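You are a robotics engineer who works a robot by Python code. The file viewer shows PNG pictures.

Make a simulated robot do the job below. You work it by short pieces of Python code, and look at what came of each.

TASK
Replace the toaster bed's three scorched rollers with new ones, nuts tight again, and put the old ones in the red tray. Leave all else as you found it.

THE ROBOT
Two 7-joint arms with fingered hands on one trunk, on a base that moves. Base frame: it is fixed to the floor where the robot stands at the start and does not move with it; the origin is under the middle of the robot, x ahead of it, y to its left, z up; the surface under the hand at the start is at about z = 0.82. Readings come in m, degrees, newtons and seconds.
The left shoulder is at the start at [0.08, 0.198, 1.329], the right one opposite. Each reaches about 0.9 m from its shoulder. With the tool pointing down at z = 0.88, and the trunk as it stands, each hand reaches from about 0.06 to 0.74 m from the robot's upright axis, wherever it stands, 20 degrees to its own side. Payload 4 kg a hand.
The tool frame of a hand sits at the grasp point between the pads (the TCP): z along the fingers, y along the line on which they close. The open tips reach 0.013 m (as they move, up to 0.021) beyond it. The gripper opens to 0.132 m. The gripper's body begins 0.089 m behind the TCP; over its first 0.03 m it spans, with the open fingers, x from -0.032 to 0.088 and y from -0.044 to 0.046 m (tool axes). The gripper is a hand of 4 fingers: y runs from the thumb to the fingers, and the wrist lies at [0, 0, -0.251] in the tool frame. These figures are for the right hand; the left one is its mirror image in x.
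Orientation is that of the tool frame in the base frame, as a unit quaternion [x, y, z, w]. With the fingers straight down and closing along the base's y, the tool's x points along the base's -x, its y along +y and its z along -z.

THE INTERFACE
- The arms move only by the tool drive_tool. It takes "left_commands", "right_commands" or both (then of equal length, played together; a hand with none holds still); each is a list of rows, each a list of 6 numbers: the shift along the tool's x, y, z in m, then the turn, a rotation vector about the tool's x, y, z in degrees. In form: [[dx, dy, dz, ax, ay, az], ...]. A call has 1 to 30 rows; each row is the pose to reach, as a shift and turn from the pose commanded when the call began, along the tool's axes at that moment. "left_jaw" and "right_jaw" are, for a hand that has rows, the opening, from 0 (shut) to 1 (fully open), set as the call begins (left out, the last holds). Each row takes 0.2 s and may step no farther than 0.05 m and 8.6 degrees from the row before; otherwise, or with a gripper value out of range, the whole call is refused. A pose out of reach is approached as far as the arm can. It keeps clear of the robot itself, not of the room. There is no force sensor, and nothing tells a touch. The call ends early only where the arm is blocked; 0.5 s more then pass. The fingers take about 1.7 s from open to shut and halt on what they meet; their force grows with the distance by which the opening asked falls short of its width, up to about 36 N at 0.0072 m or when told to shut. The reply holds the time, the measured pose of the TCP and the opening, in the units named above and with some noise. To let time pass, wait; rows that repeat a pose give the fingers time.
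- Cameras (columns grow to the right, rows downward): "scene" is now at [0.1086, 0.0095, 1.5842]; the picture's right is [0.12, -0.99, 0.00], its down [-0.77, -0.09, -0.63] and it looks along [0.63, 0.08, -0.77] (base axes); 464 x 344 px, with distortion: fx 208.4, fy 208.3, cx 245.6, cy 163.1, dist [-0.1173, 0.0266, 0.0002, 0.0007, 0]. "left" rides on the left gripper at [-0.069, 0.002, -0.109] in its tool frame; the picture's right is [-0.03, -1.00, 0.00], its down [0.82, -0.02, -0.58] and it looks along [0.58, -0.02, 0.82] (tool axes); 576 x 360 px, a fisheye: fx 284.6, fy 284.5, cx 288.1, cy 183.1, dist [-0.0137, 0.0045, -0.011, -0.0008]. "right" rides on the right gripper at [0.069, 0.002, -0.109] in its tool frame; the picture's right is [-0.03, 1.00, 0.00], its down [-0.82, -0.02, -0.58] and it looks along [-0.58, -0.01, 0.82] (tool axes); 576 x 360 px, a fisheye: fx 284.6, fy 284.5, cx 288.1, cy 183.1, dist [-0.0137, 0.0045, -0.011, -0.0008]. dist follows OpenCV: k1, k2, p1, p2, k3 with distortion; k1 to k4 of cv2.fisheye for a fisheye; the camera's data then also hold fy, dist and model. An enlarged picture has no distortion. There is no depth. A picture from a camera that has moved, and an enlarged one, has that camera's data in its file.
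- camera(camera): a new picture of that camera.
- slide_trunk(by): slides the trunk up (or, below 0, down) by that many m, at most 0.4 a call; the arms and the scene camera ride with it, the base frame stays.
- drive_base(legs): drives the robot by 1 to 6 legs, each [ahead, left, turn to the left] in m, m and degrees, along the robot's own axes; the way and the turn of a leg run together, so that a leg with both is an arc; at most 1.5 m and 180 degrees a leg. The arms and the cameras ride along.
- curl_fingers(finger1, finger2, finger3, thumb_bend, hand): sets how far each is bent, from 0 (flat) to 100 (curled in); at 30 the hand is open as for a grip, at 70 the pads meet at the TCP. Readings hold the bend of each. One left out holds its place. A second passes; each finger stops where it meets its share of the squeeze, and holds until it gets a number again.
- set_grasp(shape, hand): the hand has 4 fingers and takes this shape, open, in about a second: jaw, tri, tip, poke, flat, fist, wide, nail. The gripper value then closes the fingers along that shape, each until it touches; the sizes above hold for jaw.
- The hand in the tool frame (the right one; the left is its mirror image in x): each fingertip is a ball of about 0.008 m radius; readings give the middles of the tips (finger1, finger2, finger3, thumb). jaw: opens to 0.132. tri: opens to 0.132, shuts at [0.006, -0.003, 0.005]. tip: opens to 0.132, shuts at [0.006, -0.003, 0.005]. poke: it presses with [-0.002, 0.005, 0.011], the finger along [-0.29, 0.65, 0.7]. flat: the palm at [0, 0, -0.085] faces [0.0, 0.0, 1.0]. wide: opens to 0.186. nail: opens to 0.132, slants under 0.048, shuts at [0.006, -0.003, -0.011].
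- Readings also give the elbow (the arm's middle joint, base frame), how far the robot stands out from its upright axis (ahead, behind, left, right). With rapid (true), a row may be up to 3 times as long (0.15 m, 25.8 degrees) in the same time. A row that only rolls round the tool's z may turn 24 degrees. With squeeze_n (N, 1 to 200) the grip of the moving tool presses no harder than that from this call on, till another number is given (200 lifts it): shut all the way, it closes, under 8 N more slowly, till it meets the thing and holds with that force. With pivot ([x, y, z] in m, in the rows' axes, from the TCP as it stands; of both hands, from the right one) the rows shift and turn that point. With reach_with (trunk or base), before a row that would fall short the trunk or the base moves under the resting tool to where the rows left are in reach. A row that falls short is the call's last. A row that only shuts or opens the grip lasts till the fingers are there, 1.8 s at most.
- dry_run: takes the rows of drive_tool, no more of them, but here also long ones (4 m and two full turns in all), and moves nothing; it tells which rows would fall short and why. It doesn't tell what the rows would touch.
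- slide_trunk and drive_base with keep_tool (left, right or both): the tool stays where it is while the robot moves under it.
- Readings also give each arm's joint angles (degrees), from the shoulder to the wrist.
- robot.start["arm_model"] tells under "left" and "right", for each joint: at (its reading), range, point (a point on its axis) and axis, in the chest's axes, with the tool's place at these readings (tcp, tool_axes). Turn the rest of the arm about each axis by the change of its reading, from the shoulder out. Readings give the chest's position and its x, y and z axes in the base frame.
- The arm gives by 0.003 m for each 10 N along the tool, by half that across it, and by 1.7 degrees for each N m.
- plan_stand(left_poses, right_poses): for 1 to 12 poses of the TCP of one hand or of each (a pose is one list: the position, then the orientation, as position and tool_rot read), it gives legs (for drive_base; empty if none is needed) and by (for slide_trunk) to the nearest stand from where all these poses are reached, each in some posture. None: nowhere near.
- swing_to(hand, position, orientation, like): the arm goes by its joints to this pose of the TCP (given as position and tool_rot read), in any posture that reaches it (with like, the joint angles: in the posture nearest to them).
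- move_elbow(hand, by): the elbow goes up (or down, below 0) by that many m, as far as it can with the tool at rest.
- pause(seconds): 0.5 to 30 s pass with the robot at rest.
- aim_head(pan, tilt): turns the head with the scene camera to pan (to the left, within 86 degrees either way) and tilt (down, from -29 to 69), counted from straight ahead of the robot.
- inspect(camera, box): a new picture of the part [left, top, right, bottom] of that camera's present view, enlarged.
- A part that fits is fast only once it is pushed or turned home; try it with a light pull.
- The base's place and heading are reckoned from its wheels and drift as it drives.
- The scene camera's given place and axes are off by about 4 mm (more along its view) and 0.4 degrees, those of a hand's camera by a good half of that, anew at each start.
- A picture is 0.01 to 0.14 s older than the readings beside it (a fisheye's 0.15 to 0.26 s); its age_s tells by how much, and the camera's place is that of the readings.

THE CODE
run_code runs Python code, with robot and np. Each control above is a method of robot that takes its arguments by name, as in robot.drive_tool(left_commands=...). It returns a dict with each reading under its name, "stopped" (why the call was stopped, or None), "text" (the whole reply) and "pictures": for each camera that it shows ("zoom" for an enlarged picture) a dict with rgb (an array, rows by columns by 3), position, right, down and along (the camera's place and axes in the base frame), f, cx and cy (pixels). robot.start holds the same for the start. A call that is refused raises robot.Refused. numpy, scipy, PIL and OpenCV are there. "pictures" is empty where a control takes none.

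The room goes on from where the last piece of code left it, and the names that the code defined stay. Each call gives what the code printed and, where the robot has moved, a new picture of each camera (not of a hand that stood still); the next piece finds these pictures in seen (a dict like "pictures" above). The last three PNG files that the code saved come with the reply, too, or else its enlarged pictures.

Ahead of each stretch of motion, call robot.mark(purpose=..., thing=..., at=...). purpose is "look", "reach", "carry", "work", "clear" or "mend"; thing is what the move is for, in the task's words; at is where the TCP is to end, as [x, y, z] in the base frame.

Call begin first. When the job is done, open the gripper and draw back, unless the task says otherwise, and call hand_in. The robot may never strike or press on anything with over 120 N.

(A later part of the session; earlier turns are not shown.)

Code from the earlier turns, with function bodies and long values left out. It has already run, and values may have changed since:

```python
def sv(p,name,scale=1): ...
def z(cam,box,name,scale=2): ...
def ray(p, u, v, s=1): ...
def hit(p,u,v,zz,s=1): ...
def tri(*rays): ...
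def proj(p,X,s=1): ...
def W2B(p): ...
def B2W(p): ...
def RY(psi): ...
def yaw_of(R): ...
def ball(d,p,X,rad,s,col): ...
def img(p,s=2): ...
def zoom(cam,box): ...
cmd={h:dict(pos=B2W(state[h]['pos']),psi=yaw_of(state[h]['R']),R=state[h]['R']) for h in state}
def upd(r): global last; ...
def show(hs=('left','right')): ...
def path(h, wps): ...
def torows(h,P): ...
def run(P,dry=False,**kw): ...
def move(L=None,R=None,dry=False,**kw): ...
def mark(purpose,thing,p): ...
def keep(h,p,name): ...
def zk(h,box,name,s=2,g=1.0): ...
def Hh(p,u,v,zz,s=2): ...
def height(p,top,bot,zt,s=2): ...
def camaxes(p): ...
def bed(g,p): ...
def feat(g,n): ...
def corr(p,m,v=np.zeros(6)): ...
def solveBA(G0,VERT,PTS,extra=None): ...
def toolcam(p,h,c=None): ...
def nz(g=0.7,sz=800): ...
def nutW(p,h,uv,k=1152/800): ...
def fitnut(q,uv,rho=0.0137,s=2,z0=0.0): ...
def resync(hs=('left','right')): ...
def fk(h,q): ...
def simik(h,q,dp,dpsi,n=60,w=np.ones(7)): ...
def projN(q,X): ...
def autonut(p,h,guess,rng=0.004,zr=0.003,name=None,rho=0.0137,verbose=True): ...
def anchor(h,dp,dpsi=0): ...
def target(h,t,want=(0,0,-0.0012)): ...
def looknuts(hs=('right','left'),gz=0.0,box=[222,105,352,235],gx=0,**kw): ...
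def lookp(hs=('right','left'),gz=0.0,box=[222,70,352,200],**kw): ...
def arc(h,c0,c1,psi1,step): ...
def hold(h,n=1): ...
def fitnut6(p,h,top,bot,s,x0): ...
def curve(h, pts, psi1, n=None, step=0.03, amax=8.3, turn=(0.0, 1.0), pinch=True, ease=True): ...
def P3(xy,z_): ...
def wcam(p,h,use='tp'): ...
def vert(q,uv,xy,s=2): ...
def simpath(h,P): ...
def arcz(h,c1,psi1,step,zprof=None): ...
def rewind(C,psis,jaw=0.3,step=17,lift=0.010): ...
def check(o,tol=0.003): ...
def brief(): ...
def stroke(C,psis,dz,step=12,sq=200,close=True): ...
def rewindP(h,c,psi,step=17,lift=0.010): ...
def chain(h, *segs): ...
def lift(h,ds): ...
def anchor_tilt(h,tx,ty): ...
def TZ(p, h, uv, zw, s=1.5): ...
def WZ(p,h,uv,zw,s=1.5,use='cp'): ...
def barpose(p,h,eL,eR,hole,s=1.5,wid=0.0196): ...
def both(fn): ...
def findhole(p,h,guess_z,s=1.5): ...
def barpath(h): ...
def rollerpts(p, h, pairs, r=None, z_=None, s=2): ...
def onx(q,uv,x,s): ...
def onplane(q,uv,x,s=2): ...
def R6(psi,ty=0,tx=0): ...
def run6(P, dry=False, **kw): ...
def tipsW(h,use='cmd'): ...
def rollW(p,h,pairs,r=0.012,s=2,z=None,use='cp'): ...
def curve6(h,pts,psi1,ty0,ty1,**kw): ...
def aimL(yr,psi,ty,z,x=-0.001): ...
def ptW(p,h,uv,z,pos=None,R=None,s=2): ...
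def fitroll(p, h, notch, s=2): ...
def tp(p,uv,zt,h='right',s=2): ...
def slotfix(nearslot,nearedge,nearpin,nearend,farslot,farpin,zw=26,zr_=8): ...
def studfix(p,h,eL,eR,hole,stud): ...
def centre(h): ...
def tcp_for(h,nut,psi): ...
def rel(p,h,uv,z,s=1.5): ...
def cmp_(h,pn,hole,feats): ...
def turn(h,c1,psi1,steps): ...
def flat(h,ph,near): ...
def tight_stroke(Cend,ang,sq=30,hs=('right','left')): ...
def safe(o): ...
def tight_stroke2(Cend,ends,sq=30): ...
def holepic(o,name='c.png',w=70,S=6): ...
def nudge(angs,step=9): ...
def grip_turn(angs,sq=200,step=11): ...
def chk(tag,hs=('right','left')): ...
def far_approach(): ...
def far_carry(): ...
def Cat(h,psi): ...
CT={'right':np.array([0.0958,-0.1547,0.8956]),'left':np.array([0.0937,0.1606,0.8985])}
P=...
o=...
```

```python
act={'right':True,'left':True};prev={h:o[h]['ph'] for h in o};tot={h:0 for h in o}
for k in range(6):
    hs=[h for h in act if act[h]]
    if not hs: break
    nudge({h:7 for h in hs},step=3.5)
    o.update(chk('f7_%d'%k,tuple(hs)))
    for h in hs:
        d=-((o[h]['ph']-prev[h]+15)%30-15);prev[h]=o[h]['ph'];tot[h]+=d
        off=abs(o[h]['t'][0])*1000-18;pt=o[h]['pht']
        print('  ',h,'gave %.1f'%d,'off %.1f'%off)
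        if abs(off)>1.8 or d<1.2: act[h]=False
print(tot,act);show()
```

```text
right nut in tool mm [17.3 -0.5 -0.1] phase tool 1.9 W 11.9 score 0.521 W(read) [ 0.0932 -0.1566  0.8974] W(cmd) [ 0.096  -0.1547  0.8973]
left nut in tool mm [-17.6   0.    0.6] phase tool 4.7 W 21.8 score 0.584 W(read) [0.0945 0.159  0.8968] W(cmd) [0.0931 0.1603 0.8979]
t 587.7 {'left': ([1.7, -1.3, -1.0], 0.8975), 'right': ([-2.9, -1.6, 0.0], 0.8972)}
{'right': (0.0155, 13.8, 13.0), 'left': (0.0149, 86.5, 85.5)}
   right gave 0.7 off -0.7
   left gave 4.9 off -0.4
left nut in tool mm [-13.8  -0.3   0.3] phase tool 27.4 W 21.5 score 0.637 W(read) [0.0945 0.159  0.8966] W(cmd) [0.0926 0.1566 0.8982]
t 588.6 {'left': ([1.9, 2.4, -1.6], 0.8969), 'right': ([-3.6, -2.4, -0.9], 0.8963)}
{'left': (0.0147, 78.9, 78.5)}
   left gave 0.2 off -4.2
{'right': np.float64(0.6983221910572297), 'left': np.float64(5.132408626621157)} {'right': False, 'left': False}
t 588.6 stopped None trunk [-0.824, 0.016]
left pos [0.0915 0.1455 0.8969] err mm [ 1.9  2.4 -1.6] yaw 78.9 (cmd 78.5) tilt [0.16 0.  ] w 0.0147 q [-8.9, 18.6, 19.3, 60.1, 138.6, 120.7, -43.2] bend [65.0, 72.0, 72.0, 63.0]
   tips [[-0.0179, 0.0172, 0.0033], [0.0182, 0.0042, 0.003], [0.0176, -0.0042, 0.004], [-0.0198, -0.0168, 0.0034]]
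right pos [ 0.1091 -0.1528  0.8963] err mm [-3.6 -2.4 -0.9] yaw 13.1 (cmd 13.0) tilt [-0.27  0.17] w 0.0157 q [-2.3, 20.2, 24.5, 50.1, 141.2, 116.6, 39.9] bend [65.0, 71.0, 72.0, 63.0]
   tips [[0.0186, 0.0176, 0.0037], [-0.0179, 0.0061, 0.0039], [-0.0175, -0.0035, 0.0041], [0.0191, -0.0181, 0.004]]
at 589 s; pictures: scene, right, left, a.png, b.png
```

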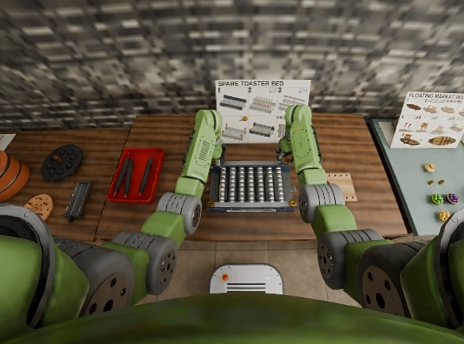

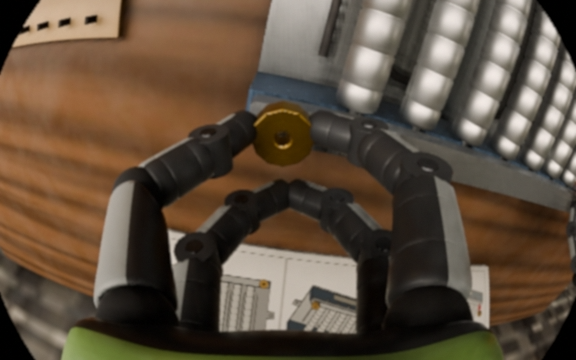

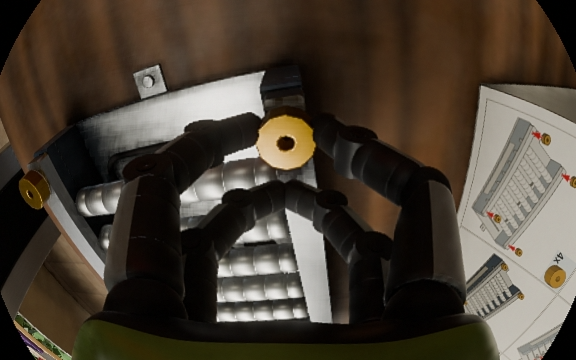

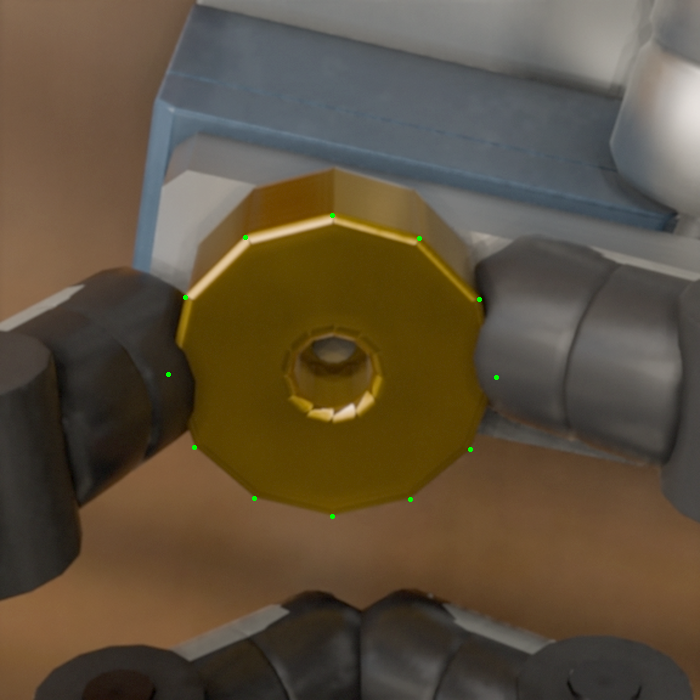

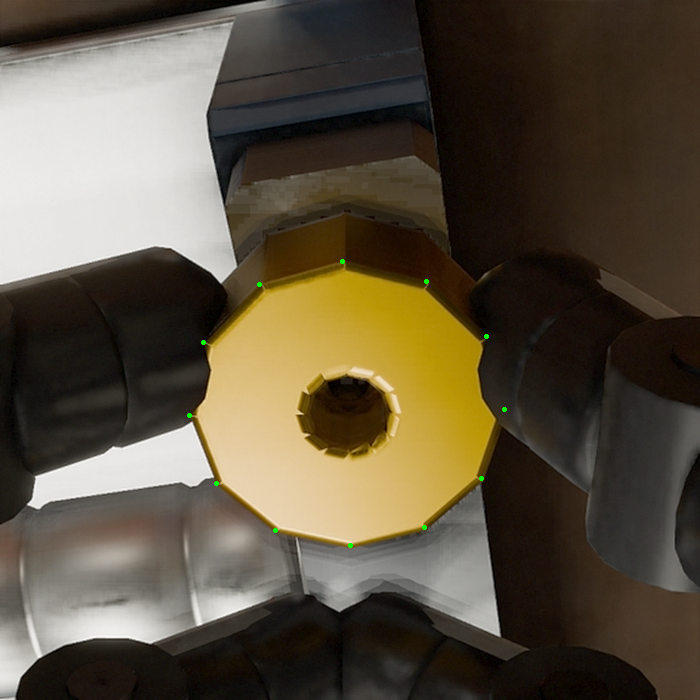

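```python
mark('clear','far nuts',[0.0953,-0.1549,0.945])
run({h:hold(h) for h in cmd},left_jaw=0.3,right_jaw=0.3)
o=chk('f8')
ok=all(abs(abs(o[h]['t'][0])-0.018)<0.005 and abs(o[h]['t'][1])<0.004 for h in o)
print(ok)
if ok:
    run({h:lift(h,[4,12,24,38,50]) for h in cmd});show()
```

```text
right nut in tool mm [16.6 -0.3  1.8] phase tool 1.2 W 11.8 score 0.587 W(read) [ 0.0945 -0.1555  0.8958] W(cmd) [ 0.0966 -0.1544  0.8954]
left nut in tool mm [-18.2  -0.7   0.3] phase tool 27.0 W 21.7 score 0.741 W(read) [0.0932 0.1579 0.8968] W(cmd) [0.094  0.1607 0.8982]
t 590.8 {'left': ([-0.7, -2.9, -1.4], 0.8971), 'right': ([-2.1, -1.1, 0.4], 0.8976)}
{'right': (0.0403, 13.0, 13.0), 'left': (0.0414, 78.7, 78.5)}
True
t 592.3 stopped None trunk [-0.824, 0.016]
left pos [0.0889 0.1423 0.9489] err mm [-0.7 -0.7  0.4] yaw 78.7 (cmd 78.5) tilt [ 0.33 -0.16] w 0.0414 q [-9.1, 17.2, 24.7, 64.5, 130.0, 134.6, -51.9] bend [58.0, 58.0, 59.0, 57.0]
   tips [[-0.0177, 0.0276, 0.0048], [0.0175, 0.0279, 0.0047], [0.0183, -0.027, 0.0052], [-0.0177, -0.0281, 0.0039]]
right pos [ 0.1114 -0.1519  0.9493] err mm [-1.4 -1.5  2.1] yaw 13.0 (cmd 13.0) tilt [-0.16  0.2 ] w 0.0403 q [-2.4, 17.8, 33.6, 50.5, 134.7, 127.7, 33.6] bend [58.0, 58.0, 58.0, 58.0]
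   tips [[0.0184, 0.0277, 0.0045], [-0.0179, 0.0267, 0.0046], [-0.0185, -0.0284, 0.0048], [0.0181, -0.0275, 0.0053]]
at 592 s; pictures: scene, right, left, a.png, b.png
```

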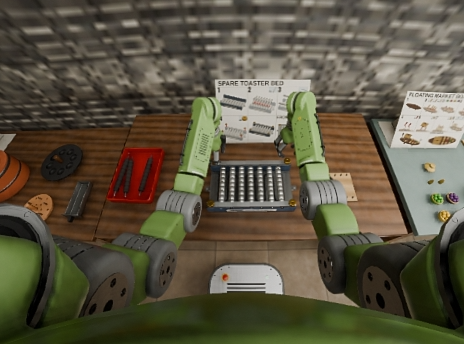

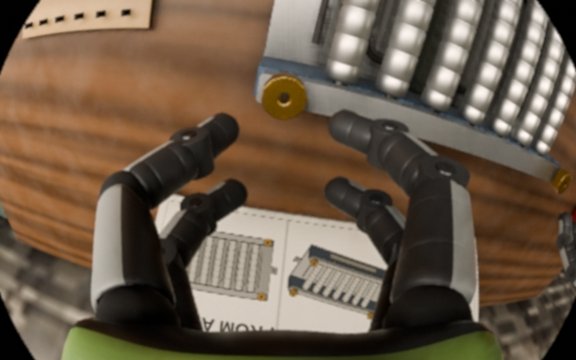

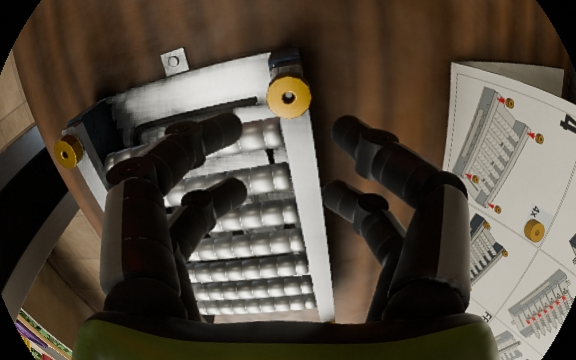

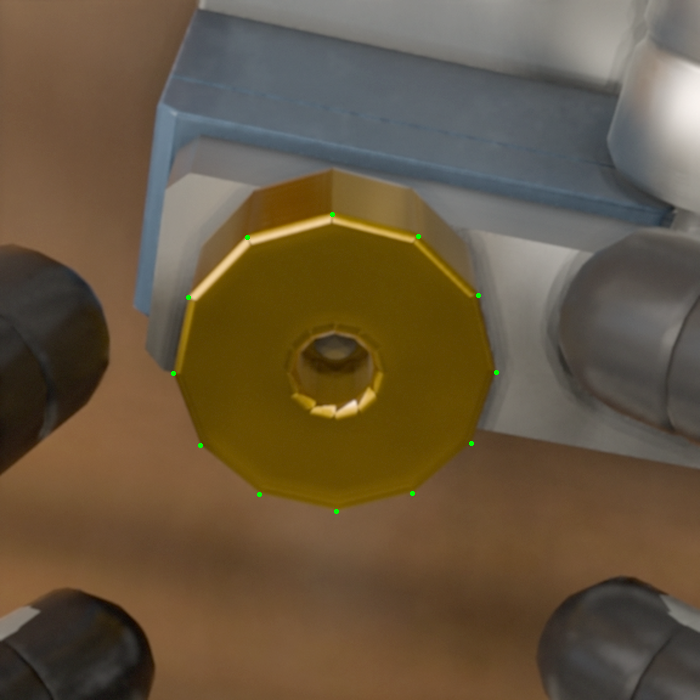

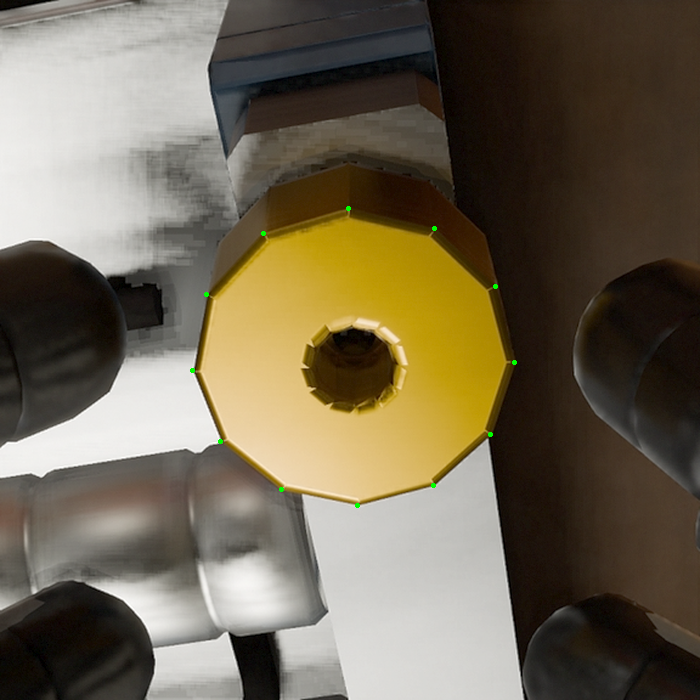

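```python
zk('left',[30,115,110,195],'a.png',s=1.3,g=0.7)
zk('right',[505,140,575,210],'b.png',s=1.3,g=0.7)
zk('scene',[195,135,315,225],'c.png',s=2)
```

```text
at 592 s; pictures: a.png, b.png, c.png
```

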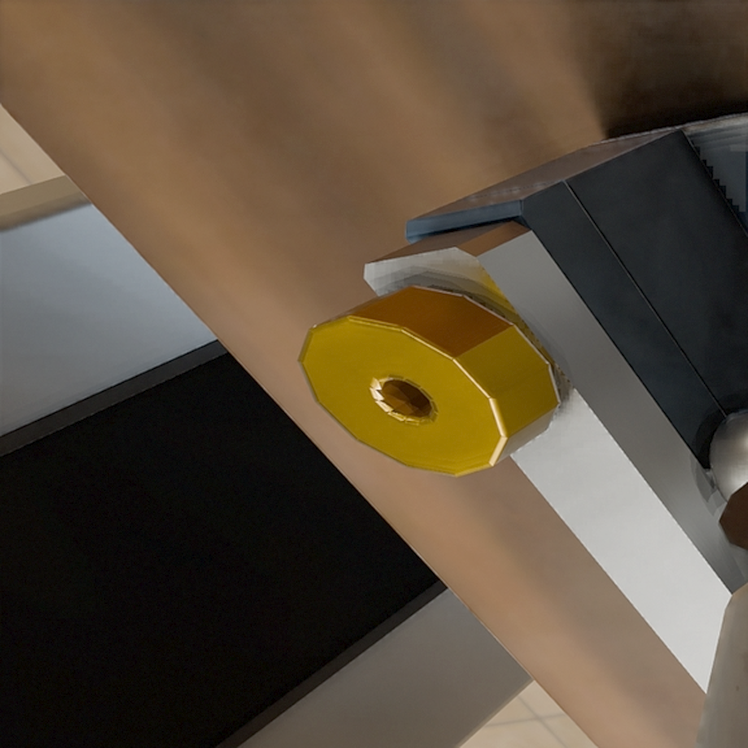

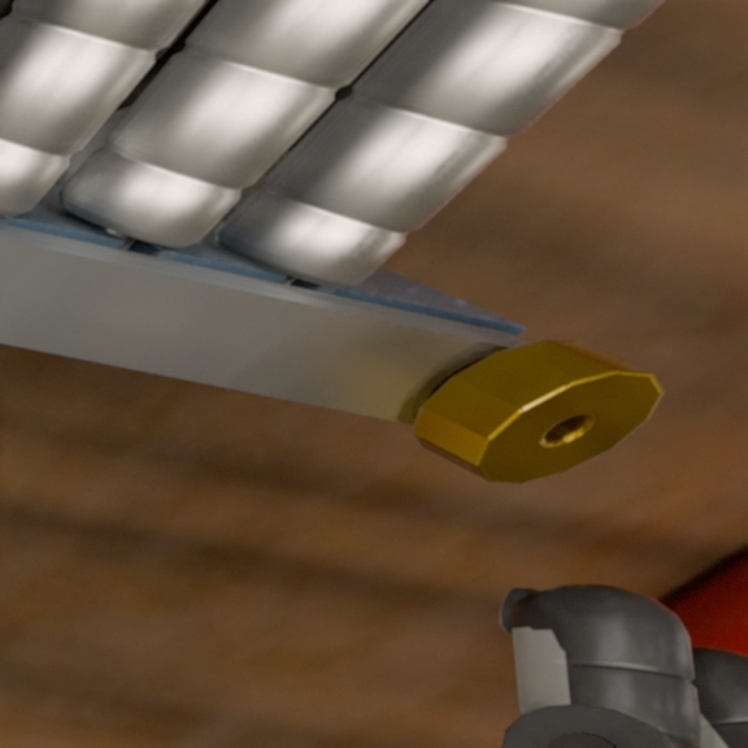

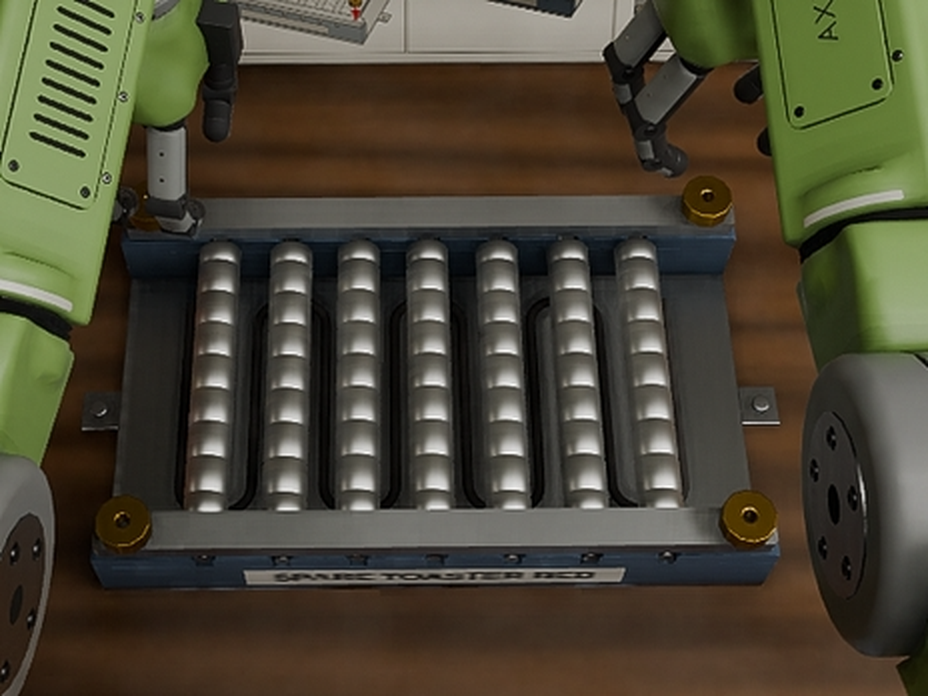

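```python
P={'right':curve('right',[[0.09,-0.18,0.99],[0.0,-0.27,1.01]],None,n=7,pinch=False),
   'left':curve('left',[[0.07,0.17,0.99],[-0.01,0.27,1.01]],None,n=7,pinch=False)}
txt=robot.dry_run(**{h+'_commands':torows(h,v) for h,v in P.items()})['text'];print(txt[:200])
if txt.startswith('every row'):
    mark('clear','toaster bed',[0.0,-0.27,1.01])
    run(P,left_jaw=1.0,right_jaw=1.0);show()
    zk('scene',[195,135,315,225],'a.png',s=2)
    zk('scene',[85,130,185,215],'b.png',s=2,g=0.8)
    zk('scene',[0,60,464,280],'c.png',s=2.5)
```

```text
every row is in reach
left fingertips at the last pose, as now bent (base frame): [[0.782, 0.482, 1.004], [0.767, 0.449, 1.004], [0.817, 0.426, 1.004], [0.833, 0.459, 1.004]]
right fingertips at the l
t 594.2 stopped None trunk [-0.824, 0.016]
left pos [-0.0091  0.2701  1.0114] err mm [0.9 0.1 1.4] yaw 78.5 (cmd 78.5) tilt [ 0.33 -0.32] w 0.1321 q [7.4, -14.6, 59.0, 72.0, 112.4, 157.1, -86.2] bend [30.0, 29.0, 30.0, 30.0]
   tips [[-0.0181, 0.0742, 0.0056], [0.0174, 0.0749, 0.0064], [0.0185, -0.074, 0.0045], [-0.0185, -0.0731, 0.0058]]
right pos [-0.0012 -0.2735  1.0111] err mm [-1.2 -3.5  1.1] yaw 13.0 (cmd 13.0) tilt [-0.19  0.31] w 0.1316 q [14.0, -10.7, 60.5, 64.5, 116.4, 152.3, -1.0] bend [30.0, 30.0, 30.0, 30.0]
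   tips [[0.0176, 0.0746, 0.005], [-0.0183, 0.0737, 0.0049], [-0.0186, -0.0744, 0.0054], [0.0184, -0.0749, 0.0046]]
at 594 s; pictures: scene, right, left, a.png, b.png, c.png
```

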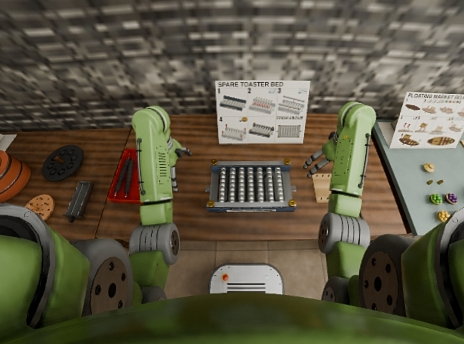

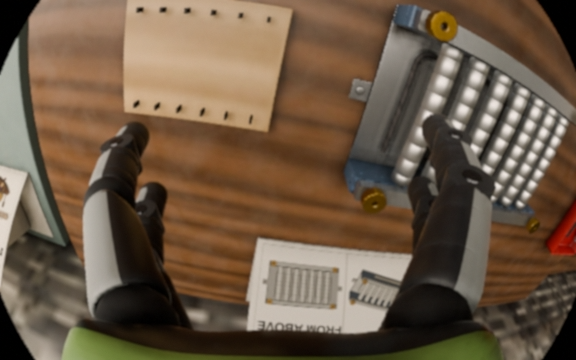

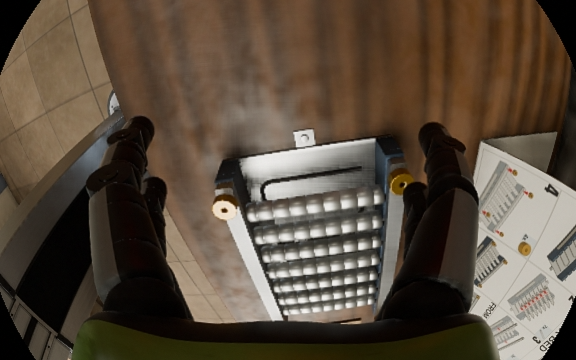

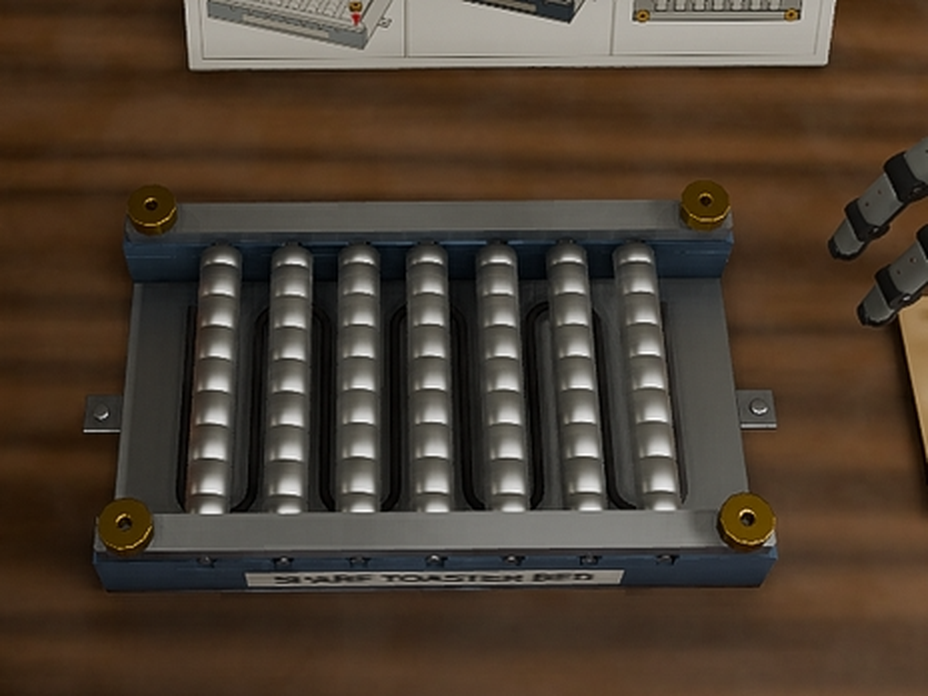

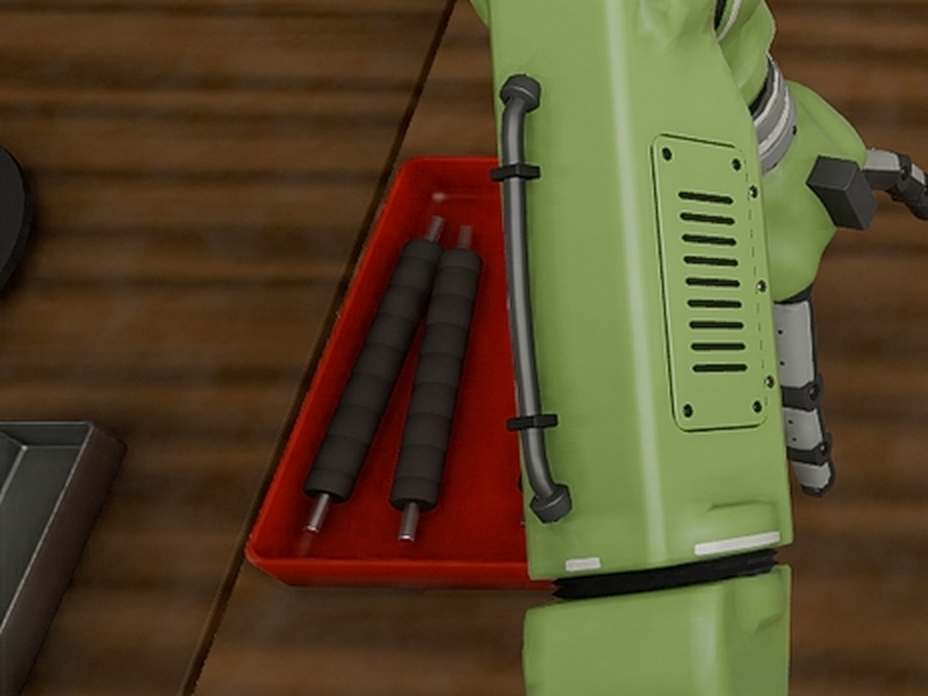

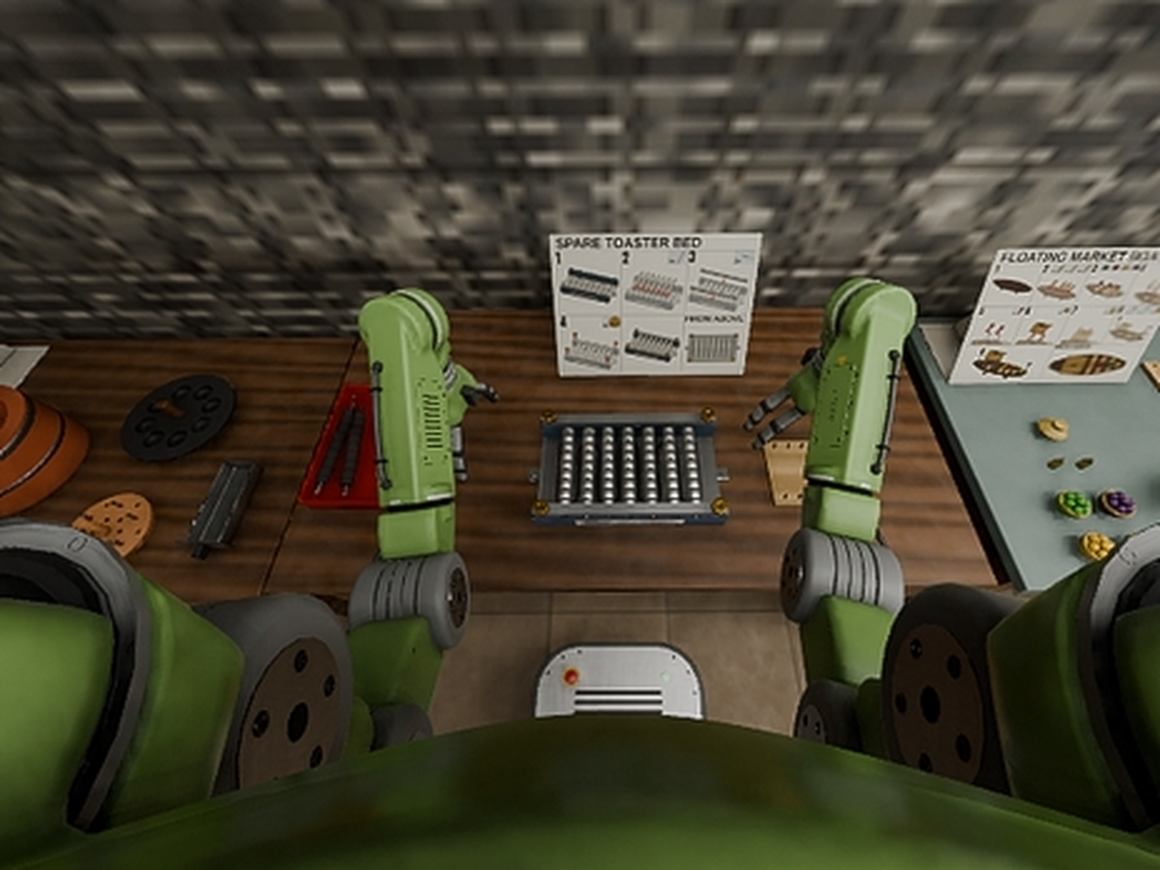

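Request:
hand_in()

```text
Handed in.
```

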